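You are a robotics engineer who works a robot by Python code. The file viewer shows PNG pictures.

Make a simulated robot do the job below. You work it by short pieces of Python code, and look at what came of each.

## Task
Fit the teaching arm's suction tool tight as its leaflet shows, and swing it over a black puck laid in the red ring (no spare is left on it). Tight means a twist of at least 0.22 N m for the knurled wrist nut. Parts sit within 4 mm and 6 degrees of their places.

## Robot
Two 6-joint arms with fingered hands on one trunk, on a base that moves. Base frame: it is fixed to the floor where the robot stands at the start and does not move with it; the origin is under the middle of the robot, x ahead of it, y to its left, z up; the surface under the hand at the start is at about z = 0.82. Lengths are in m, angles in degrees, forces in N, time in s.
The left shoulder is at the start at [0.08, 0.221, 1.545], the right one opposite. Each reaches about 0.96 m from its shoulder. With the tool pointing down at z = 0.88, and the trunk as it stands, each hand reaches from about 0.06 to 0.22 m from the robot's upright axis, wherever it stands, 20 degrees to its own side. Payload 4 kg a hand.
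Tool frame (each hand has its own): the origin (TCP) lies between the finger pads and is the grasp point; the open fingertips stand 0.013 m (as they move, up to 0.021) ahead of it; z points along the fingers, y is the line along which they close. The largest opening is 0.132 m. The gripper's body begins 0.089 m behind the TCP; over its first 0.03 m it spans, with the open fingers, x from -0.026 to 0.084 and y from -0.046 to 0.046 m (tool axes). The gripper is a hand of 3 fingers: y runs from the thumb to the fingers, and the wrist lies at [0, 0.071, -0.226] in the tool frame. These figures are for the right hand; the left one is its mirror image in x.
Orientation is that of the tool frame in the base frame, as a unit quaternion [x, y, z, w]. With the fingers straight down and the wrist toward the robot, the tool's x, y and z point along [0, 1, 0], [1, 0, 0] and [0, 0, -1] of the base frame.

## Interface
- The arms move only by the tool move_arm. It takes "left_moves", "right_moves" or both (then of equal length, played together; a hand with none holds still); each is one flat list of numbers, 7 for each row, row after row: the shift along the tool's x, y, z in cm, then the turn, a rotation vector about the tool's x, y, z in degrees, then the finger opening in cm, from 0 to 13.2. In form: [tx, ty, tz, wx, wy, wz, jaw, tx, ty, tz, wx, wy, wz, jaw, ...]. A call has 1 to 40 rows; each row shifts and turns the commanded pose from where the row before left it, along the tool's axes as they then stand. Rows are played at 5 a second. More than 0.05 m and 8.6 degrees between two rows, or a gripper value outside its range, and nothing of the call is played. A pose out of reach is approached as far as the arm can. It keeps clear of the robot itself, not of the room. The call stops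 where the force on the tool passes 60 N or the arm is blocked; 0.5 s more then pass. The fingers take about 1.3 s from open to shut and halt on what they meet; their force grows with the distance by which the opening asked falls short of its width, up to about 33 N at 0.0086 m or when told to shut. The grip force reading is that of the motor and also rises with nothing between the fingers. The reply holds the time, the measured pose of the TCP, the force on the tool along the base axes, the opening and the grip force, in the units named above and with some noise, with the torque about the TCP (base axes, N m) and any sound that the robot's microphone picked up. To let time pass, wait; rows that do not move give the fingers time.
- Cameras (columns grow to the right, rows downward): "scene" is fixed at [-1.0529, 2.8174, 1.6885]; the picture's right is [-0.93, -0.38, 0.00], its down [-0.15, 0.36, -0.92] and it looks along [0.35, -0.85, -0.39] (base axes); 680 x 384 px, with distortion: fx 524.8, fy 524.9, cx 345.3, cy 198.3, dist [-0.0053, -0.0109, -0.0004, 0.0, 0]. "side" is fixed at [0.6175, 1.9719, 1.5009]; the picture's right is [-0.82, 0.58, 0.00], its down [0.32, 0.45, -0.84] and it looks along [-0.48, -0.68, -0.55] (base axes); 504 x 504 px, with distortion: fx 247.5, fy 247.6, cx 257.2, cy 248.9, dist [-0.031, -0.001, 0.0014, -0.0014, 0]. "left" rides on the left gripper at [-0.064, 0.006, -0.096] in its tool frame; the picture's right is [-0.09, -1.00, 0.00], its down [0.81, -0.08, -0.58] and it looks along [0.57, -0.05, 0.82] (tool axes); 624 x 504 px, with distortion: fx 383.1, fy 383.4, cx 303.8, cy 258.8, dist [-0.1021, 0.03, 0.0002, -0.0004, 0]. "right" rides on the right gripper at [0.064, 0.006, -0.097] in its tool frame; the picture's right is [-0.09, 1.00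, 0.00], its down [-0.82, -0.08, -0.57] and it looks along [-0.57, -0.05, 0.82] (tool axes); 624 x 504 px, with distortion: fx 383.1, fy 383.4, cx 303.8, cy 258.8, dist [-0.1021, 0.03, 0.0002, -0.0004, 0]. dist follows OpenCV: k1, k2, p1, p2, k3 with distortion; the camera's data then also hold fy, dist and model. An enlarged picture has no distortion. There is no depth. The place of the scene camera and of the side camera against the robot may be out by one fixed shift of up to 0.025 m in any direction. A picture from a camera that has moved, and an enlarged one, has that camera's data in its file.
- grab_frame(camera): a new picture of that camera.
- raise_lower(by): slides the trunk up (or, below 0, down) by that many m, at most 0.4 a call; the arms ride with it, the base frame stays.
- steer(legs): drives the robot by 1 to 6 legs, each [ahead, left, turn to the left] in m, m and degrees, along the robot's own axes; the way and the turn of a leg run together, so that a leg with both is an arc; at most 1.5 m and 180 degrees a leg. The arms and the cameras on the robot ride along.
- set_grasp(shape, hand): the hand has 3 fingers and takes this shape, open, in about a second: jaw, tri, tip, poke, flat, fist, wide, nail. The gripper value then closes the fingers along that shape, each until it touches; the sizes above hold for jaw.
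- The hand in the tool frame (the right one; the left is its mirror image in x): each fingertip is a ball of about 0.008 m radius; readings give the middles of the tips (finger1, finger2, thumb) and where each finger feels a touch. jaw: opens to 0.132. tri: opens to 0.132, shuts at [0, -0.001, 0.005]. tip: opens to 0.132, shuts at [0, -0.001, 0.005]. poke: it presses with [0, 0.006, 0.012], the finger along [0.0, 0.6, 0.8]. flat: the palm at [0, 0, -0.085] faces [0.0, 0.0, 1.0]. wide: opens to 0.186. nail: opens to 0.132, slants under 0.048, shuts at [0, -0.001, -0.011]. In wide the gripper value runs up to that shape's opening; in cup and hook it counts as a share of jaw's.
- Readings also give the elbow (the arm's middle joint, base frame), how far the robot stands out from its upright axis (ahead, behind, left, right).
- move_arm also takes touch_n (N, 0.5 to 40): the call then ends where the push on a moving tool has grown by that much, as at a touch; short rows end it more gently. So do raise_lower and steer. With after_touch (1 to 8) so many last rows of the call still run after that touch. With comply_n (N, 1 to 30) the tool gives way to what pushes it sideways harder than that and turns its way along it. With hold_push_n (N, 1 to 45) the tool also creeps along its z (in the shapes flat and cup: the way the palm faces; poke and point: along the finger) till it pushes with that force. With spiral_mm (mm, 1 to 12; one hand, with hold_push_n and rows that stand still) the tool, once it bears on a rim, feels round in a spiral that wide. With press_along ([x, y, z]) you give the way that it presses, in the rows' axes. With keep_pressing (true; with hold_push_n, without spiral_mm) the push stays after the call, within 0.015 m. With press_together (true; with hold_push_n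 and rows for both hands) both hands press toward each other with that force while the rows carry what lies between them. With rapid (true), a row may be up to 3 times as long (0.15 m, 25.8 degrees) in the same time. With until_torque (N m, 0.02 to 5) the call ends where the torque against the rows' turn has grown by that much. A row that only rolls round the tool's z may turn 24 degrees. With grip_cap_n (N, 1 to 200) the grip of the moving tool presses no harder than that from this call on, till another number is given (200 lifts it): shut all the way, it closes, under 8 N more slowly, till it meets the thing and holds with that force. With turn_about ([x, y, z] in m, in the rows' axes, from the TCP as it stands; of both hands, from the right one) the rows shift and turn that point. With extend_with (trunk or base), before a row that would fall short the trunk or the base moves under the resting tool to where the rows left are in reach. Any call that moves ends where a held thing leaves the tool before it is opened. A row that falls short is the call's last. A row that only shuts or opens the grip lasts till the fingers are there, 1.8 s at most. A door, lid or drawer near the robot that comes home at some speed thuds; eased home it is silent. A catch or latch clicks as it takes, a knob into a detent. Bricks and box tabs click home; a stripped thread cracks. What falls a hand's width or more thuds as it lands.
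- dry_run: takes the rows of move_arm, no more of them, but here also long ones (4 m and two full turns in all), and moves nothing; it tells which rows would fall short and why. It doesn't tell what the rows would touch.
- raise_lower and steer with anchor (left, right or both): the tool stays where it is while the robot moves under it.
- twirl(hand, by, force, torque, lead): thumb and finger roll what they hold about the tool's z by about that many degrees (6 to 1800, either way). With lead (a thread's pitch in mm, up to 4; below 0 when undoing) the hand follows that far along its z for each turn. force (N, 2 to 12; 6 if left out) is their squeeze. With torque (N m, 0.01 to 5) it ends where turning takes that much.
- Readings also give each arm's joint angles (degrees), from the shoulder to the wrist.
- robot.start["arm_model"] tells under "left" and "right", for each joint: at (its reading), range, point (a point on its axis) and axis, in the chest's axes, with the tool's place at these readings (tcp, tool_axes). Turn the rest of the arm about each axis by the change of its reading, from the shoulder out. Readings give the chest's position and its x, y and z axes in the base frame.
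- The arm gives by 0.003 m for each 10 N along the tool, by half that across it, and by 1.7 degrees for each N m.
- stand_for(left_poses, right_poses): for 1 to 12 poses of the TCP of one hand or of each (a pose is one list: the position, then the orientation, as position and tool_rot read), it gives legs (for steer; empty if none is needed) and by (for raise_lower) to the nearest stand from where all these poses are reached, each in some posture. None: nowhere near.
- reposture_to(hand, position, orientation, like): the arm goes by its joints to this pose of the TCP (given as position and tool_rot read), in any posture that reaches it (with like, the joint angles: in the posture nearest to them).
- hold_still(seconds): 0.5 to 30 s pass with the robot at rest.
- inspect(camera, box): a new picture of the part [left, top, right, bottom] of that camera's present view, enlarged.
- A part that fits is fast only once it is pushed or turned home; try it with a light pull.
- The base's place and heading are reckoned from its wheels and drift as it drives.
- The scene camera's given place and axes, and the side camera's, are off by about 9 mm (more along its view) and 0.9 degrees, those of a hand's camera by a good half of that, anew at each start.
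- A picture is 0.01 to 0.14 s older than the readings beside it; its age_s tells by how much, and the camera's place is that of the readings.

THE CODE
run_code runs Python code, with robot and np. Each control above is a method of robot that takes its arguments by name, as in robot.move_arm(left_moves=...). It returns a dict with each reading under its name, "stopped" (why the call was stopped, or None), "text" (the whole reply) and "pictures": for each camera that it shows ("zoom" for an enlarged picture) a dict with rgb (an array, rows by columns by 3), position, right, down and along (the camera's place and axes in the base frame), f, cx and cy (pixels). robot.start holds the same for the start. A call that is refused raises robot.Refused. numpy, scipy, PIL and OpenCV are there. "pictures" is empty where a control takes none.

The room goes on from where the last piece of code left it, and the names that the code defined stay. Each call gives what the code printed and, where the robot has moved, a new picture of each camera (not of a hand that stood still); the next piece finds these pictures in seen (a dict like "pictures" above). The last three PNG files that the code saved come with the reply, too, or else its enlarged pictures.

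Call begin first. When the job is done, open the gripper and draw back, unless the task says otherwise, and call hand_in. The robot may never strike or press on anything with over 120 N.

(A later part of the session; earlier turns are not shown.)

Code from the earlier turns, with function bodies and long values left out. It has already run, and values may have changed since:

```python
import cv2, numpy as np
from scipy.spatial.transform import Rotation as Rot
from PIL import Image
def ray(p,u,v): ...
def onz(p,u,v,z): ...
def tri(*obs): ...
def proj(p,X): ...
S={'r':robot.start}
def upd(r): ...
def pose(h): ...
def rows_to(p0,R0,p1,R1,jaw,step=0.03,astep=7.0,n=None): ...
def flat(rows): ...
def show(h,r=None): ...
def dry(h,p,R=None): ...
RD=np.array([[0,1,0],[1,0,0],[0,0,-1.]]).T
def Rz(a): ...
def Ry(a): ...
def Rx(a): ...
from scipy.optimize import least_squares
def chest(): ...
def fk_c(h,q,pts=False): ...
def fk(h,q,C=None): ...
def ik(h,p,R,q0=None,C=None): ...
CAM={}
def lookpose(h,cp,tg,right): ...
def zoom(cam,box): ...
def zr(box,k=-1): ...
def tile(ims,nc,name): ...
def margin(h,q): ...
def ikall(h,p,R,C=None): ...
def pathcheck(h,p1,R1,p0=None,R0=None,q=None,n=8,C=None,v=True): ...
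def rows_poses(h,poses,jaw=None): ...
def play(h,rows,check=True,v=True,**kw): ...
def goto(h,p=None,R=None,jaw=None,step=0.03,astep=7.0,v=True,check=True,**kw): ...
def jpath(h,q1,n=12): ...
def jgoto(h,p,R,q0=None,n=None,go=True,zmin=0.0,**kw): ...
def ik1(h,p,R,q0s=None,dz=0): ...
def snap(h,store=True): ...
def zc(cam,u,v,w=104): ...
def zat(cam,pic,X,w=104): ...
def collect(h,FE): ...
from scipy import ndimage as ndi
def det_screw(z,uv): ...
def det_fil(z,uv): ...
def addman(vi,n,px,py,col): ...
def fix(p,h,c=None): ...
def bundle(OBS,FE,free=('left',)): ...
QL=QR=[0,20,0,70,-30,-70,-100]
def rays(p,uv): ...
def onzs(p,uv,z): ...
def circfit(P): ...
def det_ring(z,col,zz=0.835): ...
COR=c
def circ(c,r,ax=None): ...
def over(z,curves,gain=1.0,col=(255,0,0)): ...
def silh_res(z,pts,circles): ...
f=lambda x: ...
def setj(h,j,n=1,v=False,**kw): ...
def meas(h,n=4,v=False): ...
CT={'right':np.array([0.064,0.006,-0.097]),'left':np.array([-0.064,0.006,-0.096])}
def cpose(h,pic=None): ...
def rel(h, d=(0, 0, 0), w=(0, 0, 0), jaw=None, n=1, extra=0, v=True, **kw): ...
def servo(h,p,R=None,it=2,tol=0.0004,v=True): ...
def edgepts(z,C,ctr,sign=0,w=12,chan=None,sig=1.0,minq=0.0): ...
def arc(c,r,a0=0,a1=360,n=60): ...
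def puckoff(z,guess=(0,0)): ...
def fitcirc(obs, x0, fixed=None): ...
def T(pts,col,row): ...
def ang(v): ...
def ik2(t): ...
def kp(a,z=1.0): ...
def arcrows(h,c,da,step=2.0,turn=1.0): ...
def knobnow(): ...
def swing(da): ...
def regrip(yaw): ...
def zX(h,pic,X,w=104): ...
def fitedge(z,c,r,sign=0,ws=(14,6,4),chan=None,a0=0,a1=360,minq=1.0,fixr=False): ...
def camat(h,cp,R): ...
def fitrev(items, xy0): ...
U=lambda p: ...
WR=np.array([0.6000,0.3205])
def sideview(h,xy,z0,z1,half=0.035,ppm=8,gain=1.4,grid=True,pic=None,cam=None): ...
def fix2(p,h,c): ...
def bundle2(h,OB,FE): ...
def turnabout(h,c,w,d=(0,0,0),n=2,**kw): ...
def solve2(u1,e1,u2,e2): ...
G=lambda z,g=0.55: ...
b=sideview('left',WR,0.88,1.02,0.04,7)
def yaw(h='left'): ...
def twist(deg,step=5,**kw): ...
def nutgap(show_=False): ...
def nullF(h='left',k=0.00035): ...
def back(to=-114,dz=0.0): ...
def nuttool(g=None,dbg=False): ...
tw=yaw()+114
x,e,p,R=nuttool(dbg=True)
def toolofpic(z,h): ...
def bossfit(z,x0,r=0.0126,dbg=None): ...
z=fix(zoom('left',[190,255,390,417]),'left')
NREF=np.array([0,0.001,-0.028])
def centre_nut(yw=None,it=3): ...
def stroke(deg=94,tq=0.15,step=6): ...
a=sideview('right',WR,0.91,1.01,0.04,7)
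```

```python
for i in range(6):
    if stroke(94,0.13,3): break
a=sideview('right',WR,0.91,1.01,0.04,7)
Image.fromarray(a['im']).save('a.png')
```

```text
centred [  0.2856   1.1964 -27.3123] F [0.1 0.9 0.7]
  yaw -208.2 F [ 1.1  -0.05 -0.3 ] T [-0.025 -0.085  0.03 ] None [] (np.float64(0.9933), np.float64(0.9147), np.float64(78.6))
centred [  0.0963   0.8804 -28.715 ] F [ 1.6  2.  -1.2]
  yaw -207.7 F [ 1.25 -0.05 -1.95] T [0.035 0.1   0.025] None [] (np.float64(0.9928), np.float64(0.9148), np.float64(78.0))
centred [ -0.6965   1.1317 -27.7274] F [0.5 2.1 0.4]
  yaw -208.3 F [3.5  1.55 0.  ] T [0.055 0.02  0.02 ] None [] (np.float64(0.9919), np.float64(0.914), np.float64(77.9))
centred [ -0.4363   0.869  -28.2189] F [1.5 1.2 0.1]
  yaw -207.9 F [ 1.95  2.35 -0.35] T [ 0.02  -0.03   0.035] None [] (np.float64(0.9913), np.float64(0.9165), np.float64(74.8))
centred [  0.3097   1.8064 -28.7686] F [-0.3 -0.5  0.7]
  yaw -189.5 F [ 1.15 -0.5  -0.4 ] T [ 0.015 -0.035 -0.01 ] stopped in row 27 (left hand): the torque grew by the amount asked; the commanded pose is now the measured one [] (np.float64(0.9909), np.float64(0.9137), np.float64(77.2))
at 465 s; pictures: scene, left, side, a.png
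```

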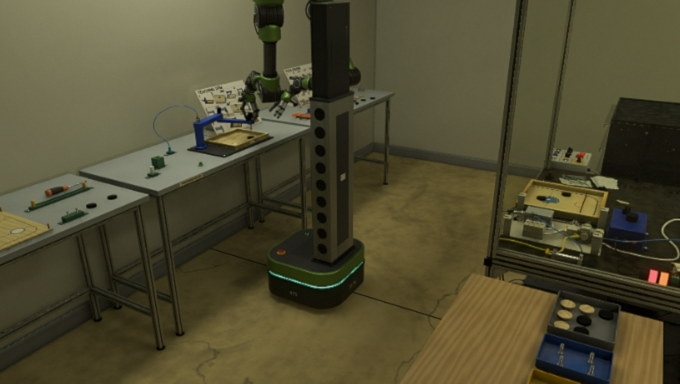

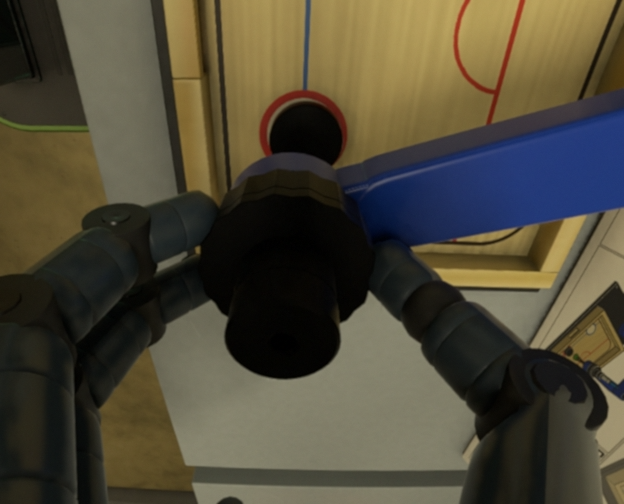

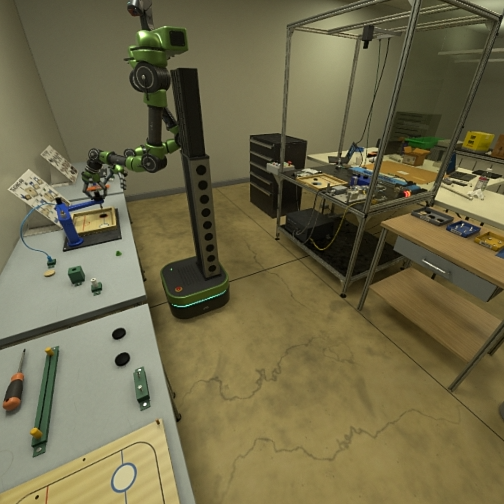

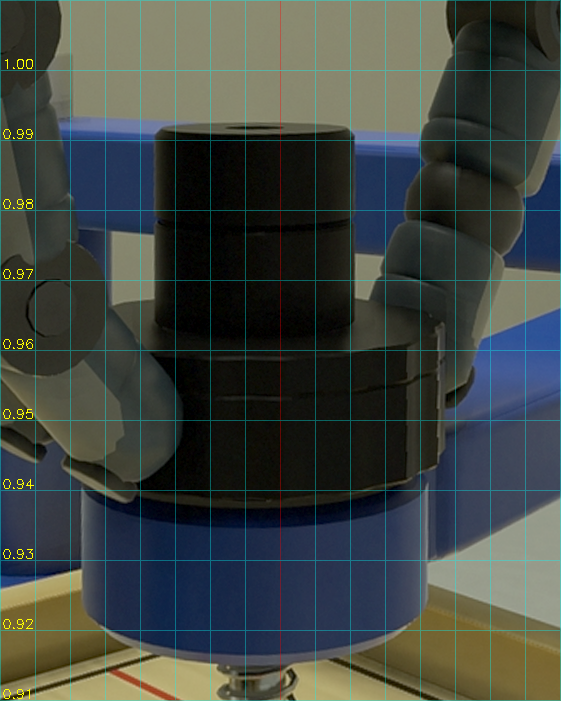

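```python
setj('left',6.4); tw=yaw()+114; n=int(np.ceil(abs(tw)/12))
upd(robot.move_arm(left_moves=flat([[0,0,-0.1/n,0,0,tw/n,6.4]]*n+[[0,0,0,0,0,0,6.4]]),turn_about=[0,0.001,0]))
x=centre_nut(-114); meas('left',8); TZ0=S['T'][2]; print('free',S['T'],S['F'])
r=setj('left',3.4,grip_cap_n=25); meas('left',4); print(x,S['T'],S['F'],r['left_grip_force'])
def tight(deg):
    r=upd(robot.move_arm(left_moves=flat([[0,0,0,0,0,deg/2,3.4]]*2),turn_about=[float(x[0]),float(x[1]),0])); ex=[l for l in r['text'].split('\n') if any(w in l for w in('sound','crack','click','heard'))]
    meas('left',4); p,R=pose('left'); c=R@np.array([x[0],x[1],0]); tz=S['T'][2]-TZ0-np.cross(c,S['F'])[2]
    print('yaw',round(yaw(),1),'Tz',round(tz,3),'F',S['F'].round(1),ex,r['stopped']); return tz
for i in range(14):
    tz=tight(1.0)
    if tz>0.24: break
```

```text
free [-0.0038 -0.0063 -0.01  ] [-0.0125  0.225   0.0375]
[-0.0002  0.0017 -0.0276] [-0.0125  0.0075  0.0625] [-0.6    0.1   -0.025] 24.9
yaw -115.0 Tz 0.124 F [0.8 0.8 0.3] [] None
yaw -116.0 Tz 0.161 F [-1.5 -0.8 -0. ] [] None
yaw -116.7 Tz 0.167 F [-0.9  0.5 -0.2] [] None
yaw -117.8 Tz 0.186 F [-0.3  0.5  0. ] [] None
yaw -118.6 Tz 0.184 F [-1.4 -0.2 -0.2] [] None
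yaw -119.8 Tz 0.203 F [-0.1  0.3 -0.3] [] None
yaw -120.7 Tz 0.196 F [-0.4  0.6 -0.3] [] None
yaw -121.9 Tz 0.215 F [-2.  -0.   0.1] [] None
yaw -122.5 Tz 0.202 F [-2.2 -1.   0.3] [] None
yaw -123.5 Tz 0.204 F [-1.9 -1.2  0.3] [] None
yaw -124.9 Tz 0.219 F [-0.4  1.1  0.1] [] None
yaw -125.4 Tz 0.25 F [1.2 1.6 1.4] [] None
at 510 s; pictures: scene, left, side, 746_zoom.png, 748_zoom.png, 750_zoom.png
```

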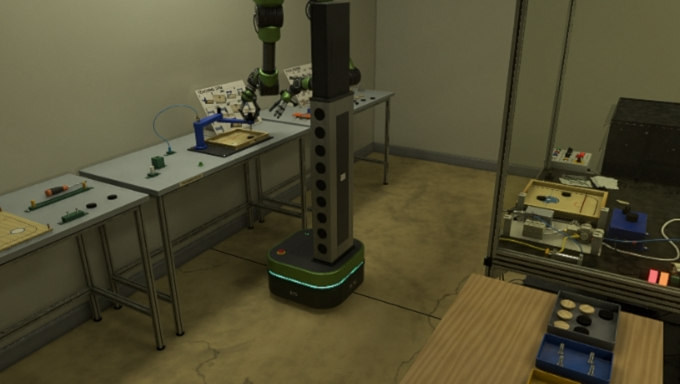

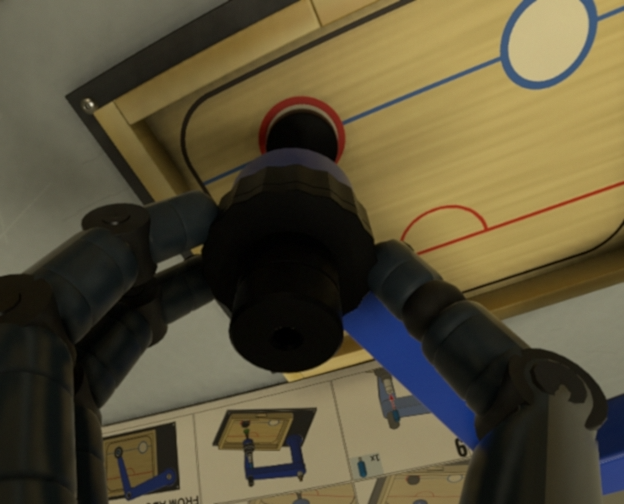

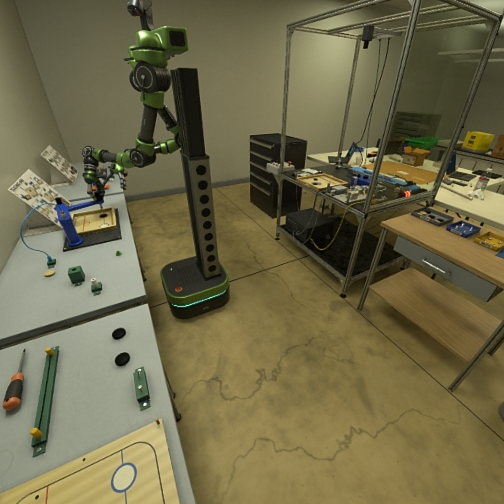

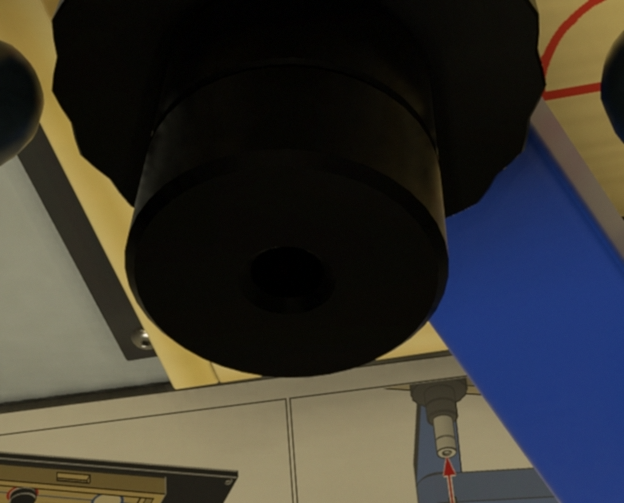

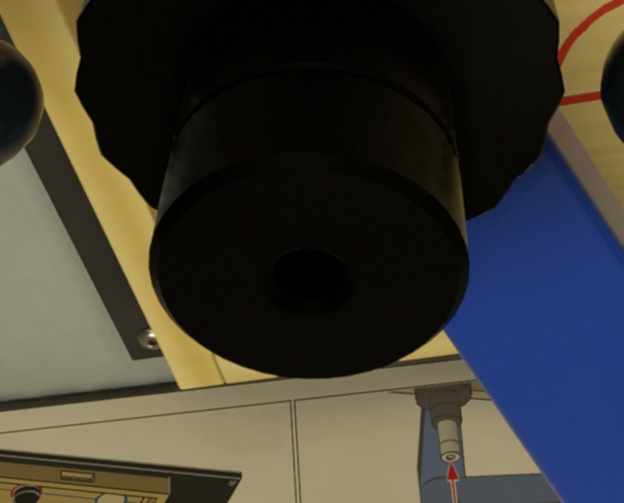

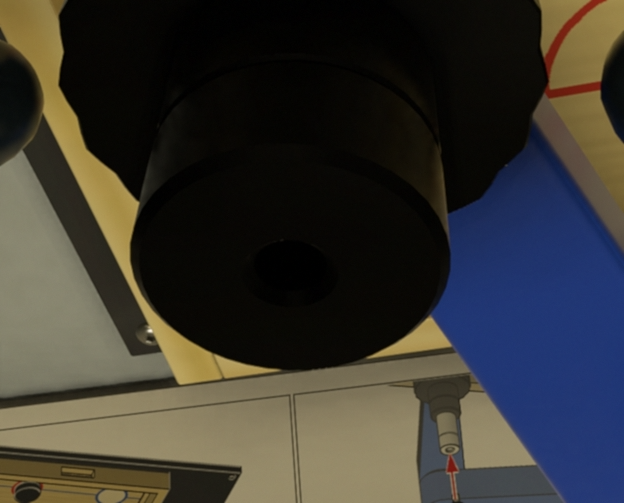

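```python
hist=[]
for i in range(14):
    tz=tight(1.5); hist.append(tz)
    if len(hist)>1 and np.mean(hist[-2:])>0.315: break
    if tz>0.36: break
meas('left',10); print(S['T'],S['F'])
```

```text
yaw -127.1 Tz 0.237 F [-1.4  0.2 -0.3] [] None
yaw -128.8 Tz 0.209 F [-2.3  1.   0.4] [] None
yaw -130.0 Tz 0.219 F [-1.1 -0.   1. ] [] None
yaw -131.7 Tz 0.213 F [1.  1.6 1.2] [] None
yaw -133.4 Tz 0.239 F [-1.1 -0.1  0.3] [] None
yaw -134.4 Tz 0.245 F [0.6 0.4 1.4] [] None
yaw -135.9 Tz 0.289 F [0.4 1.5 0.1] [] None
yaw -137.4 Tz 0.277 F [-1.7  1.8  0.3] [] None
yaw -139.0 Tz 0.306 F [ 1.1  1.3 -0.2] [] None
yaw -140.4 Tz 0.331 F [0.7 2.6 1.1] [] None
[ 0.14  -0.139  0.321] [0.71 2.61 1.53]
at 542 s; pictures: scene, left, side
```

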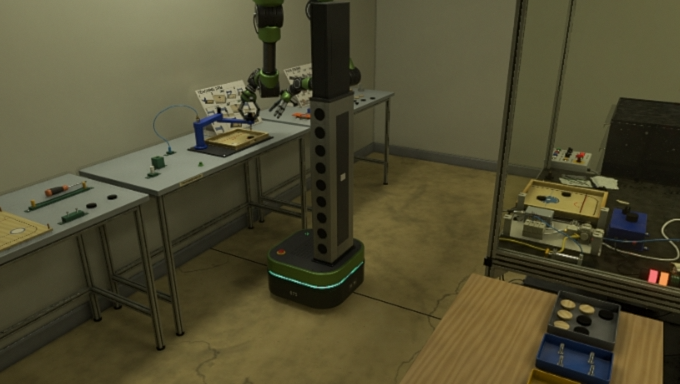

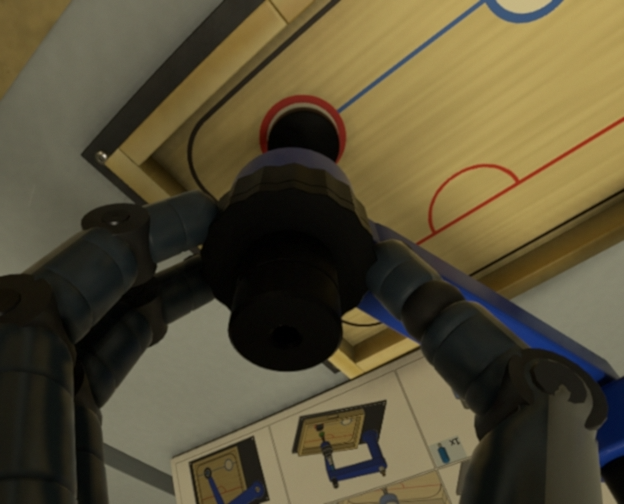

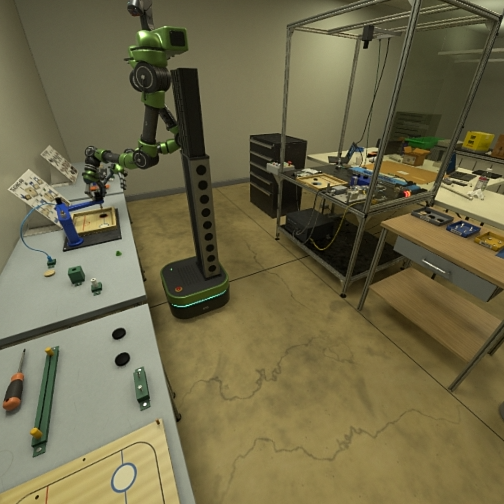

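```python
setj('left',6.8); rel('left',[0,0,0.06],n=5)
a=sideview('right',WR,0.83,1.0,0.04,6); Image.fromarray(a['im']).save('b.png')
jgoto('left',[0.58,0.62,1.02],Rz(-125)@RD,zmin=1.0)
CUP=np.array([0.596,0.7965])
jgoto('left',[0.545,0.79,0.89],Rz(-90)@Rx(28)@RD,zmin=0.88)
meas('left',1); C1=fix(snap('left'),'left'); Zc1=zX('left',C1,np.r_[CUP,0.83],104)
jgoto('left',[0.585,0.805,0.885],Rz(-135)@RD,zmin=0.875)
meas('left',1); C2=fix(snap('left'),'left'); Zc2=zX('left',C2,np.r_[CUP,0.83],104)
tile([G(Zc1,.7),G(Zc2,.7)],2,'a.png')
```

```text
left t 544.8 pos [0.5972, 0.3216, 1.0227] rot [0.903, -0.431, 0.001, 0.002] F [-0.4, 0.3, -0.4] T [0.0, 0.02, 0.01] open 0.0675 grip 0.0 J [-44.1, 14.4, 0.0, 91.6, -40.9, -101.6, -100.7] stopped None
q [  -7.8   -9.3    0.   118.2  -36.8  -91.9 -117.9] path min [0.58   0.3747 1.0129] max [0.6184 0.62   1.02  ]
left t 548.1 pos [0.5781, 0.62, 1.0203] rot [0.953, -0.301, 0.002, 0.0] F [-0.5, 0.4, -0.9] T [-0.02, -0.01, 0.03] open 0.0675 grip 0.1 J [-8.5, -10.2, 0.0, 119.5, -37.1, -92.2, -117.4] stopped None
q [ 27.7 -23.    0.  102.8 -39.5 -47.2 -82.2] path min [0.545 0.65  0.89 ] max [0.5894 0.79   0.9996]
left t 550.1 pos [0.5434, 0.79, 0.8904] rot [0.97, -0.001, 0.244, -0.001] F [-0.1, 0.0, -0.2] T [0.01, 0.0, 0.01] open 0.0675 grip 0.0 J [27.9, -24.0, 0.0, 103.9, -39.4, -46.9, -82.3] stopped None
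q [  27.2   -8.6    0.    94.9  -19.8  -50.8 -148.3] path min [0.5466 0.7888 0.8785] max [0.585  0.805  0.8868]
left t 553.5 pos [0.5884, 0.8051, 0.8848] rot [0.924, -0.383, -0.003, 0.001] F [-0.6, 0.8, -0.6] T [0.0, 0.0, 0.04] open 0.0675 grip 0.1 J [27.3, -8.7, 0.0, 95.4, -19.5, -51.1, -148.8] stopped None
at 554 s; pictures: scene, left, side, b.png, a.png
```

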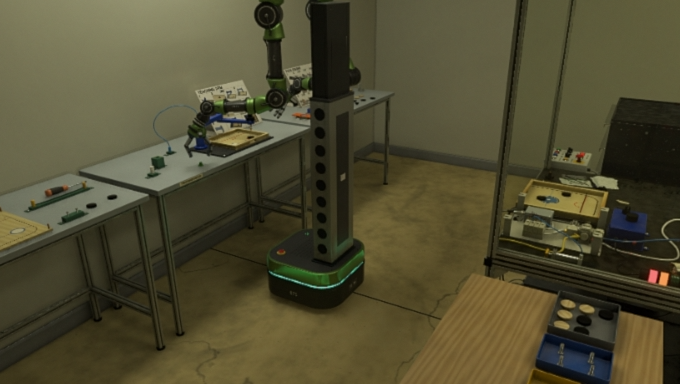

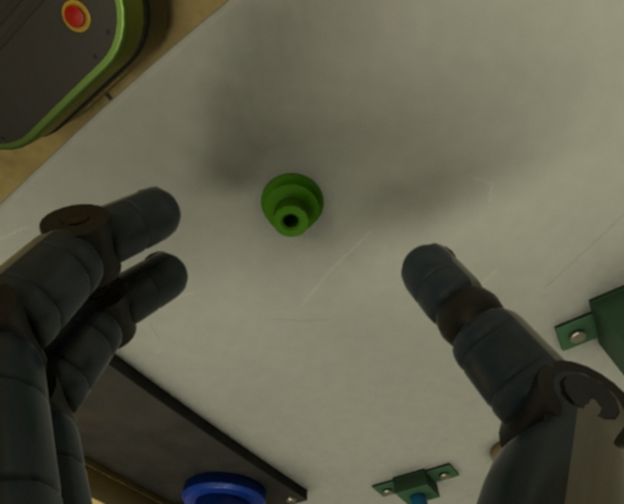

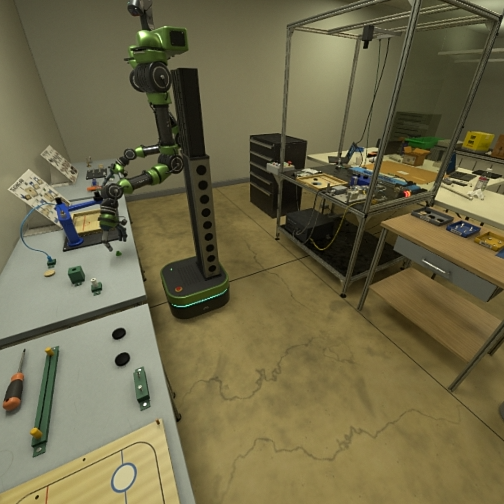

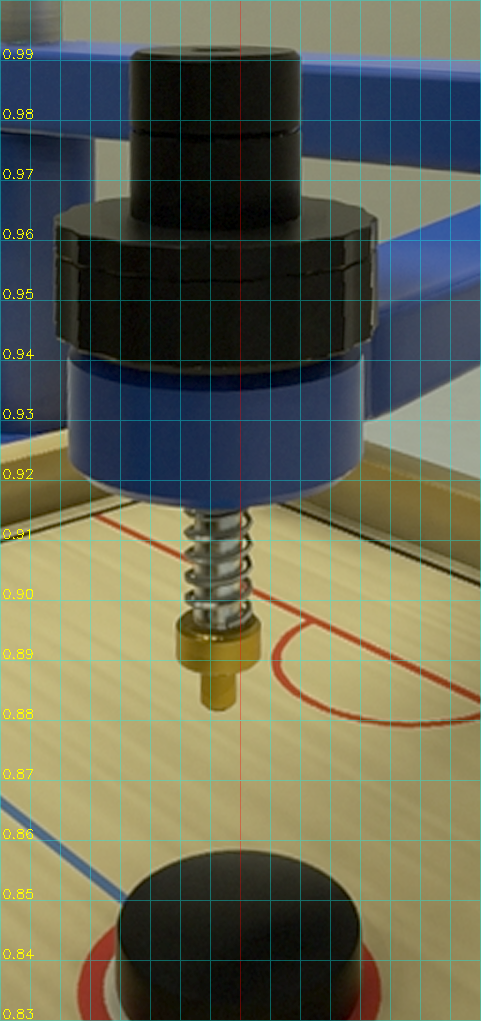

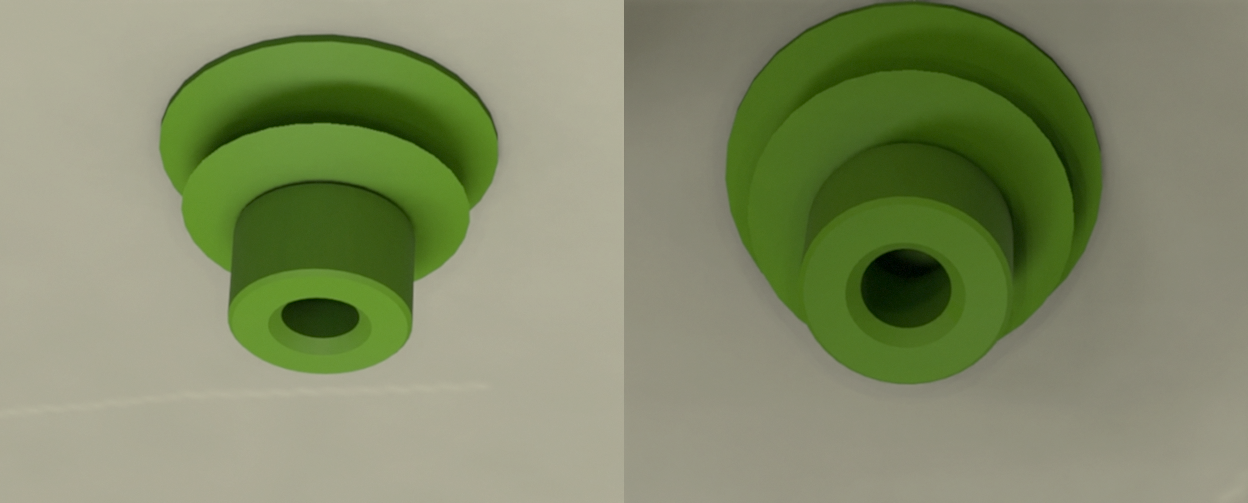

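```python
cp=fitrev({'neck top':(0.838,0.007,[(Zc1,[(228,318),(413,318),(320,268),(322,374)]),(Zc2,U([(803,288),(1012,288),(908,196),(908,384)]))]),
'chamfer':(0.838,0.004,[(Zc1,[(268,325),(372,325),(320,297),(320,355)]),(Zc2,U([(846,295),(965,295),(906,242),(906,347)]))]),
'bore':(0.837,0.003,[(Zc1,[(281,317),(360,317),(320,337)]),(Zc2,U([(861,288),(952,288),(906,249),(906,327)]))]),
'neck base':(0.83,0.007,[(Zc1,[(323,182)]),(Zc2,U([(910,143)]))],2),
'bellows':(0.828,0.011,[(Zc1,[(182,205),(470,215),(325,123)]),(Zc2,U([(748,215),(1074,215),(912,70)]))]),
'lip':(0.8215,0.013,[(Zc1,[(160,135),(498,145),(330,41)]),(Zc2,U([(726,170),(1103,175),(915,3)]))])},CUP)
```

```text
xy [0.5934 0.7967] rms 0.3
   neck top [0.8388 0.0072]
   chamfer [0.8391 0.0041]
   bore [0.8382 0.003 ]
   neck base [0.8303 0.007 ]
   bellows [0.8282 0.0115]
   lip [0.822  0.0137]
at 554 s; pictures: none, as the robot has not moved
```

```python
CUP=cp[:2].copy()
AL=26.4
def Rcup(psi,th):
    e=Rz(psi+AL)@np.array([1.,0,0]); return Rot.from_rotvec(np.radians(th)*e).as_matrix()@Rz(psi)@RD
PC=np.array([0.006,0,0.0045])
for psi in(-120,-135,-150):
    R=Rcup(psi,27); p=np.array([0.598,0.322,0.878])-R@PC
    print(psi,ik1('left',p,R,[QL]),'wrist',p+R@np.array([0,0.071,-0.226]),'cam',p+R@CT['left'])
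for psi in(-90,-105,-120):
    R=Rcup(psi,27); p=np.r_[CUP,0.8375]-R@PC
    print('pick',psi,ik1('left',p,R,[QL]))
for yw,tl,pp in[(140,40,[0.49,0.17,0.96]),(145,38,[0.50,0.15,0.96]),(150,35,[0.51,0.15,0.96]),(155,30,[0.53,0.15,0.94])]:
    R=Rz(yw)@Rx(-tl)@RD; print(yw,tl,ik1('right',pp,R,[S['r']['right_joint angles']]),np.array(pp)+R@CT['right'])
```

```text
-120 [-53, 11, 65, -55, -90, -44] wrist [0.4569 0.2698 1.0666] cam [0.496  0.3542 0.9379]
-135 [-51, 4, 73, -58, -77, -55] wrist [0.4482 0.3081 1.0666] cam [0.5078 0.3795 0.9379]
-150 [-48, -1, 79, -58, -62, -66] wrist [0.4497 0.3474 1.0666] cam [0.5257 0.4009 0.9379]
pick -90 [15, -13, 84, -62, -56, -60]
pick -105 [23, -16, 86, -60, -37, -74]
pick -120 [32, -17, 87, -39, -19, -106]
140 40 None [0.4138 0.0885 0.9932]
145 38 None [0.4319 0.0632 0.997 ]
150 35 None [0.4508 0.0594 1.0027]
155 30 None [0.4806 0.0583 0.992 ]
at 554 s; pictures: none, as the robot has not moved
```

```python
q0=S['r']['right_joint angles']
for yw,tl,pp in[(135,35,[0.49,0.17,0.95]),(140,35,[0.51,0.18,0.95]),(140,30,[0.50,0.16,0.95]),(145,30,[0.53,0.18,0.94]),(150,30,[0.55,0.19,0.93]),(150,25,[0.54,0.17,0.93]),(160,20,[0.57,0.19,0.92])]:
    R=Rz(yw)@Rx(-tl)@RD; c=np.array(pp)+R@CT['right']; print(yw,tl,ik1('right',pp,R,[q0,QR]),c,ang(c[:2]-[0.6,0.32]).round())
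print(ikall('right',[0.60,0.17,0.93],Rz(180)@Rx(-40)@RD))
```

```text
135 35 [18, -31, 116, 19, -36, -157] [0.4093 0.0978 0.9927] 229.0
140 35 [16, -28, 114, 21, -38, -160] [0.4359 0.1011 0.9927] 233.0
140 30 [18, -28, 115, 17, -42, -161] [0.4286 0.0842 1.002 ] 234.0
145 30 [12, -23, 111, 16, -42, -160] [0.4655 0.0983 0.992 ] 239.0
150 30 [11, -19, 106, 20, -42, -165] [0.4928 0.103  0.982 ] 244.0
150 25 [12, -19, 108, 15, -45, -165] [0.4853 0.0873 0.9909] 244.0
160 20 [6, -13, 103, 13, -47, -170] [0.5324 0.1044 0.9893] 253.0
[array([ 21.2,   1.2,   0. ,  83.5,  52.9, -66.7, 153.5]), array([  21.2,    1.2,    0. ,   83.5, -127.1,   66.8,  -26.5])]
at 554 s; pictures: none, as the robot has not moved
```

```python
Rv2=Rz(149)@Rx(-30)@RD
jgoto('right',[0.538,0.17,0.94],Rv2,zmin=0.93)
rel('left',[0,0,0.07],n=3)
PSI=-135; TH_=27; Rc=Rcup(PSI,TH_); fv=Rz(PSI+AL-90)@np.array([1.,0,0]); ev=Rz(PSI+AL)@np.array([1.,0,0]); print(fv,ev)
WR=np.array([0.597,0.3225])
setj('left',1.0)
jgoto('left',[0.53,0.55,0.95],Rcup(-125,27),zmin=0.93)
jgoto('left',np.r_[WR,0.905]+0.065*fv-Rc@PC,Rc,zmin=0.89)
meas('left',1)
```

```text
q [  15.5  -20.2    0.   108.9   22.9  -44.8 -169.5] path min [0.506 0.17  0.94 ] max [0.538  0.2106 0.9635]
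right t 555.4 pos [0.5367, 0.1706, 0.9415] rot [-0.477, 0.841, 0.129, 0.223] F [0.3, 0.1, -0.8] T [0.05, 0.02, -0.02] open 0.1321 grip 0.1 J [15.9, -20.9, 0.0, 109.8, 23.2, -45.2, -170.0] stopped None
left t 556.4 pos [0.587, 0.8053, 0.9552] rot [0.924, -0.383, -0.002, 0.001] F [0.3, -0.4, -0.4] T [0.02, 0.02, 0.03] open 0.0675 grip 0.1 J [27.5, -9.6, 0.0, 107.9, -17.0, -62.0, -153.3] stopped None
[-0.9478  0.319   0.    ] [-0.319  -0.9478  0.    ]
q [-34.8 -26.7   0.  113.3 -56.1 -76.6 -65.8] path min [0.53   0.55   0.9329] max [0.5875 0.7773 0.9502]
left t 562.1 pos [0.531, 0.5489, 0.9502] rot [0.928, -0.291, 0.231, -0.035] F [-0.1, -0.9, 0.7] T [-0.03, -0.04, 0.02] open 0.0099 grip 0.0 J [-35.2, -27.1, 0.0, 113.7, -56.3, -76.8, -65.3] stopped None
q [-58.2  -4.2   0.   87.7 -56.5 -86.1 -55.7] path min [0.5298 0.3479 0.9066] max [0.5442 0.5028 0.9333]
left t 564.4 pos [0.5306, 0.3473, 0.9079] rot [0.898, -0.373, 0.234, -0.019] F [-0.1, -0.2, -0.8] T [-0.01, 0.02, -0.02] open 0.0099 grip 0.0 J [-58.8, -4.6, 0.0, 88.5, -57.0, -86.9, -55.8] stopped None
at 565 s; pictures: scene, right, left, side
```

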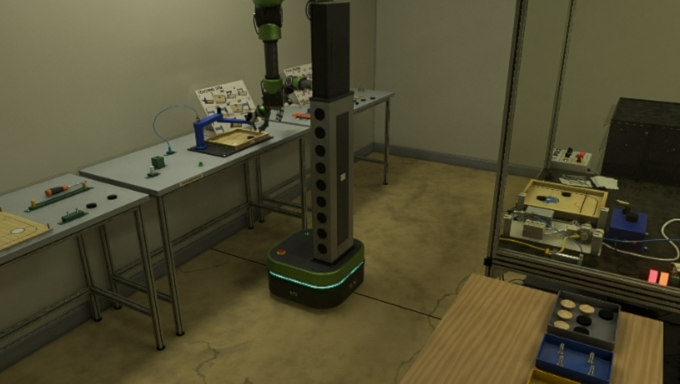

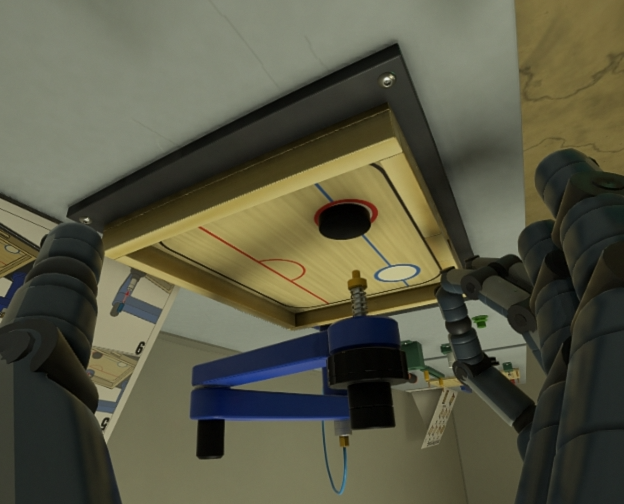

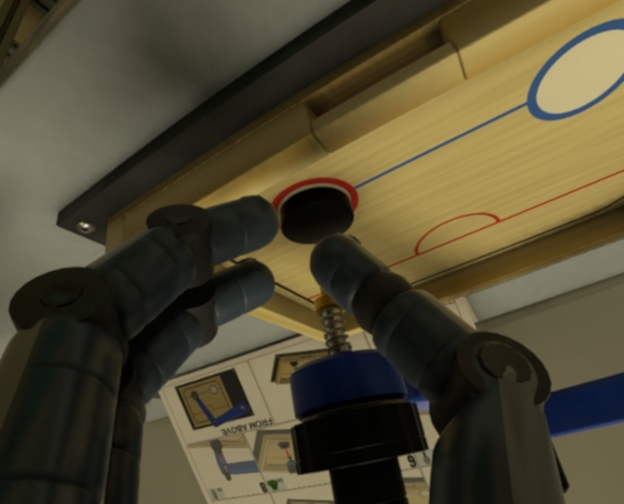

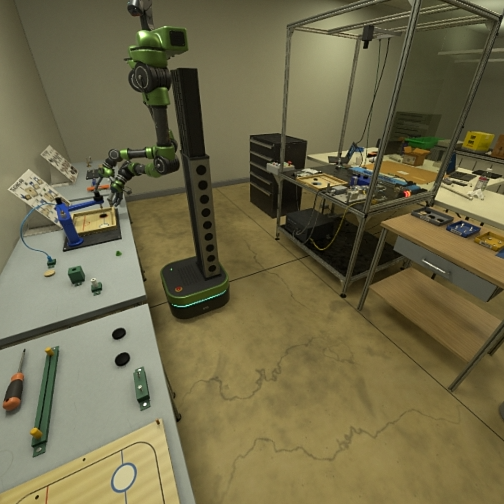

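```python
a=sideview('right',WR,0.86,1.0,0.04,6); b=sideview('left',WR,0.86,1.0,0.04,6); print(a['u'],b['u'])
tile([a['im'],b['im']],2,'b.png')
r=goto('left',np.r_[WR,0.8775]+0.028*fv-Rc@PC,Rc,step=0.005,touch_n=2.5)
meas('left',1)
c=sideview('right',WR+0.03*fv[:2],0.85,1.03,0.08,4); Image.fromarray(c['im']).save('a.png')
```

```text
[ 0.8957 -0.4447  0.    ] [-0.4763 -0.8793  0.    ]
left t 568.1 pos [0.5616, 0.3384, 0.8778] rot [0.899, -0.372, 0.233, -0.013] F [-0.1, 0.3, -0.3] T [0.02, 0.01, -0.01] open 0.0099 grip 0.0 J [-54.5, 0.0, 0.0, 78.6, -57.2, -80.1, -53.3] stopped None
at 569 s; pictures: scene, left, side, b.png, a.png
```

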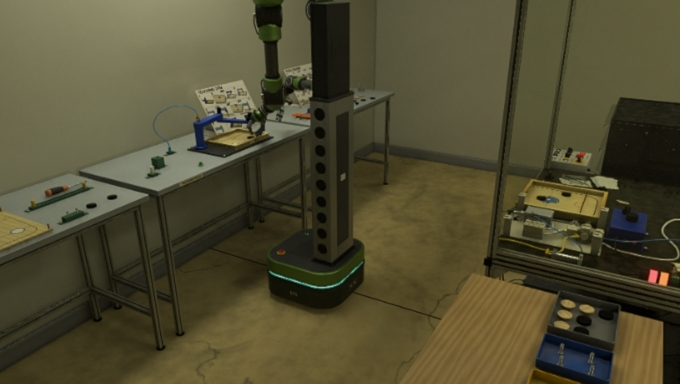

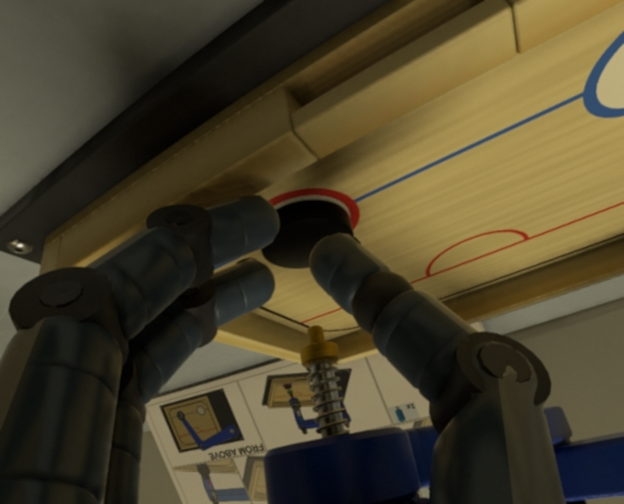

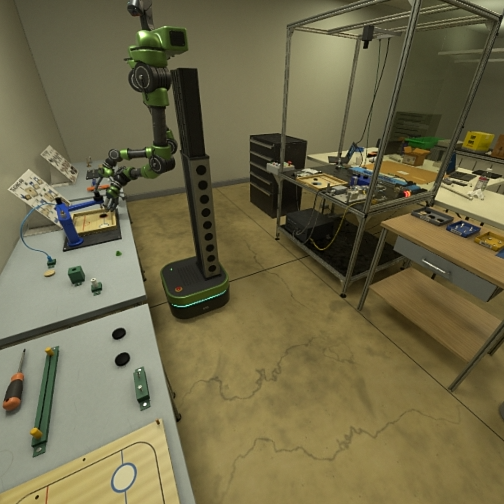

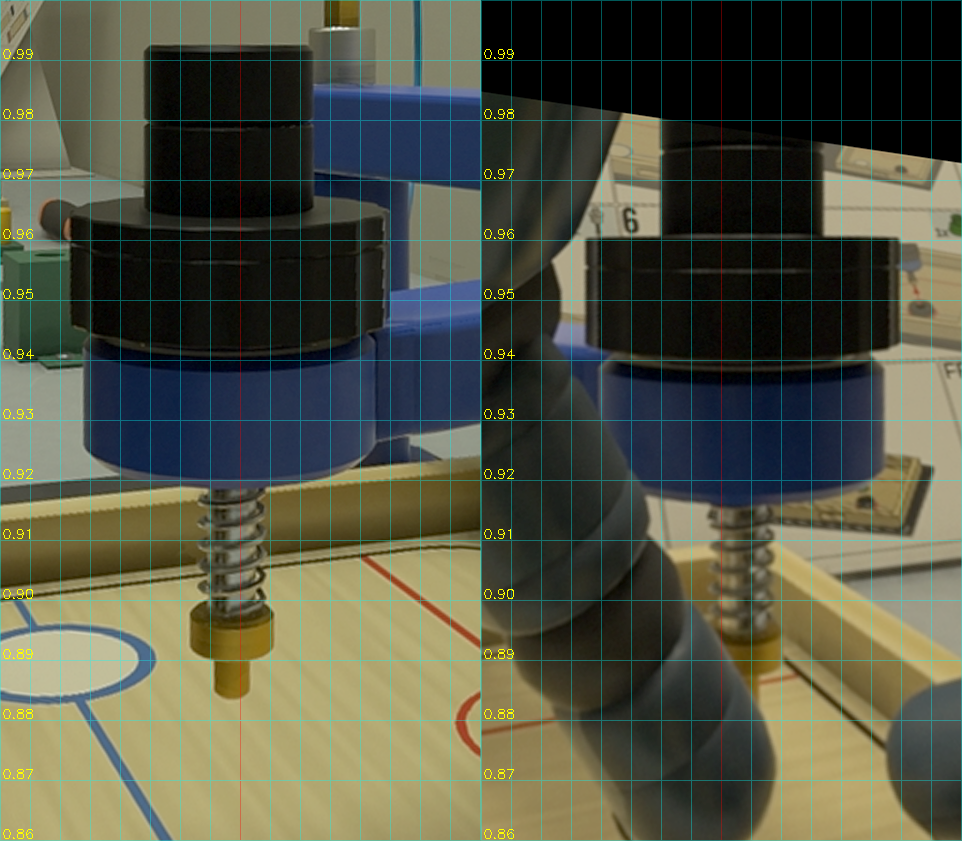

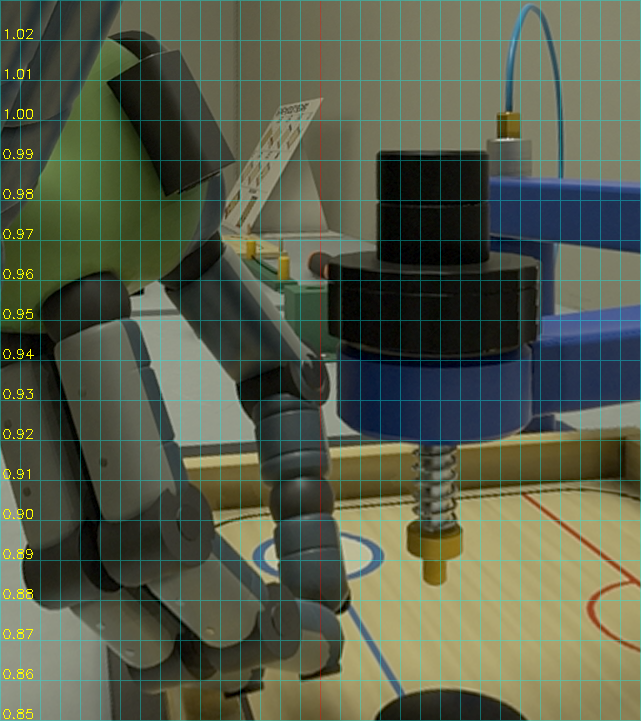

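```python
WR=WR+(-solve2(a['u'],-1.6,b['u'],3.7))[:2]; print(WR)
r=goto('left',np.r_[WR,0.875]-Rc@PC,Rc,step=0.003,touch_n=2.0)
meas('left',2); print(S['F'])
c=sideview('right',WR,0.85,1.03,0.07,4); b=sideview('left',WR,0.85,0.93,0.035,9)
tile([c['im'],b['im']],2,'a.png')
```

```text
[0.5939 0.3199]
left t 571.2 pos [0.5892, 0.3246, 0.877] rot [0.898, -0.373, 0.232, -0.017] F [0.1, 0.1, -0.7] T [0.0, 0.0, 0.01] open 0.0099 grip 0.1 J [-52.3, 4.4, 0.0, 73.3, -58.0, -78.1, -54.0] stopped None
[-0.05 -0.2  -0.05]
at 572 s; pictures: scene, left, side, a.png
```

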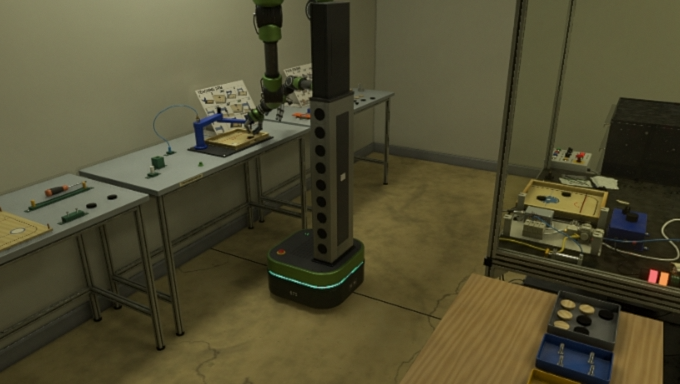

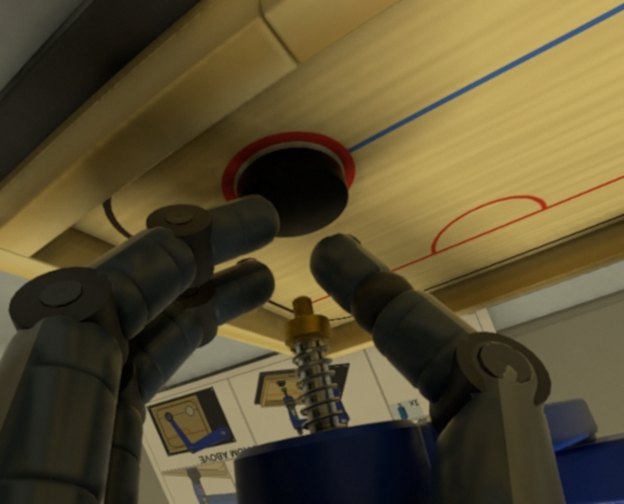

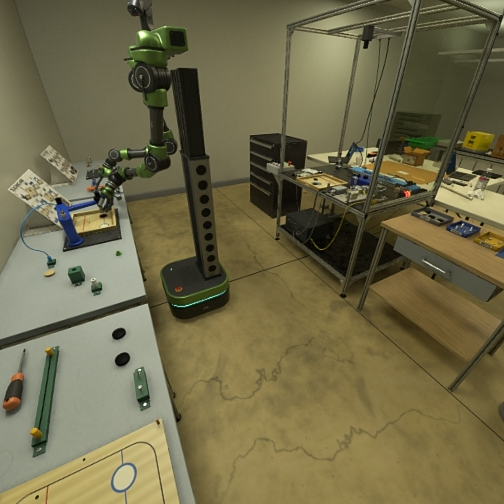

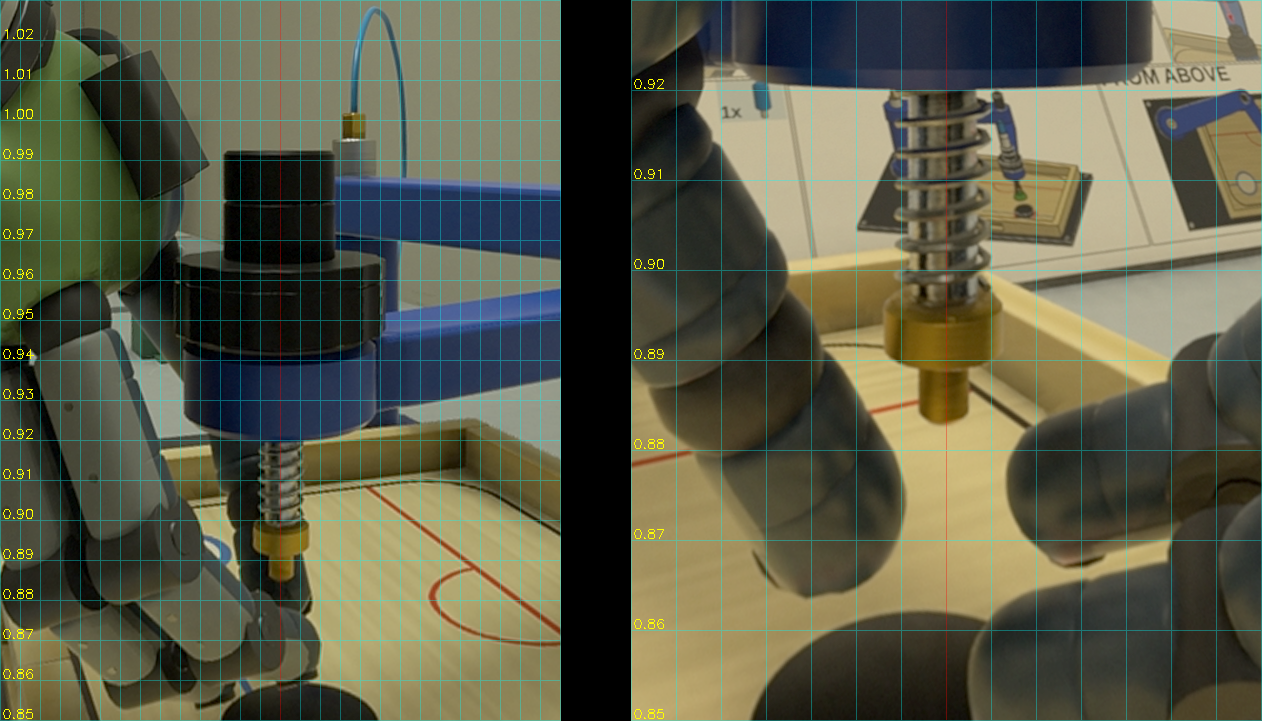

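```python
ims=[]
for th in(24,22):
    R=Rcup(PSI,th); r=goto('left',np.r_[WR,0.877]-R@PC,R,step=0.002,astep=0.5,touch_n=2.0); meas('left',3); print(th,S['F'],S['T'])
    ims.append(sideview('right',WR,0.90,1.03,0.06,5)['im'])
    if r['stopped']: break
ims.append(np.ascontiguousarray(zoom('scene',[235,95,290,150])['rgb']))
tile(ims,3,'a.png')
```

```text
left t 574.0 pos [0.5878, 0.3245, 0.8782] rot [0.905, -0.369, 0.21, -0.011] F [-0.3, -0.8, -0.2] T [-0.03, 0.02, -0.02] open 0.0099 grip 0.0 J [-51.4, 4.9, 0.0, 74.0, -55.3, -79.0, -56.9] stopped None
24 [ 0.1667 -0.0333 -0.4333] [ 0.0267  0.0067 -0.0133]
left t 577.0 pos [0.591, 0.3241, 0.8791] rot [0.907, -0.377, 0.188, -0.013] F [0.2, 0.3, 0.3] T [-0.02, 0.02, 0.03] open 0.0099 grip 0.0 J [-50.6, 5.8, 0.0, 73.9, -53.7, -79.3, -60.3] stopped None
22 [ 0.0333 -0.1     0.4333] [0.0033 0.0133 0.0133]
at 579 s; pictures: scene, left, side
```

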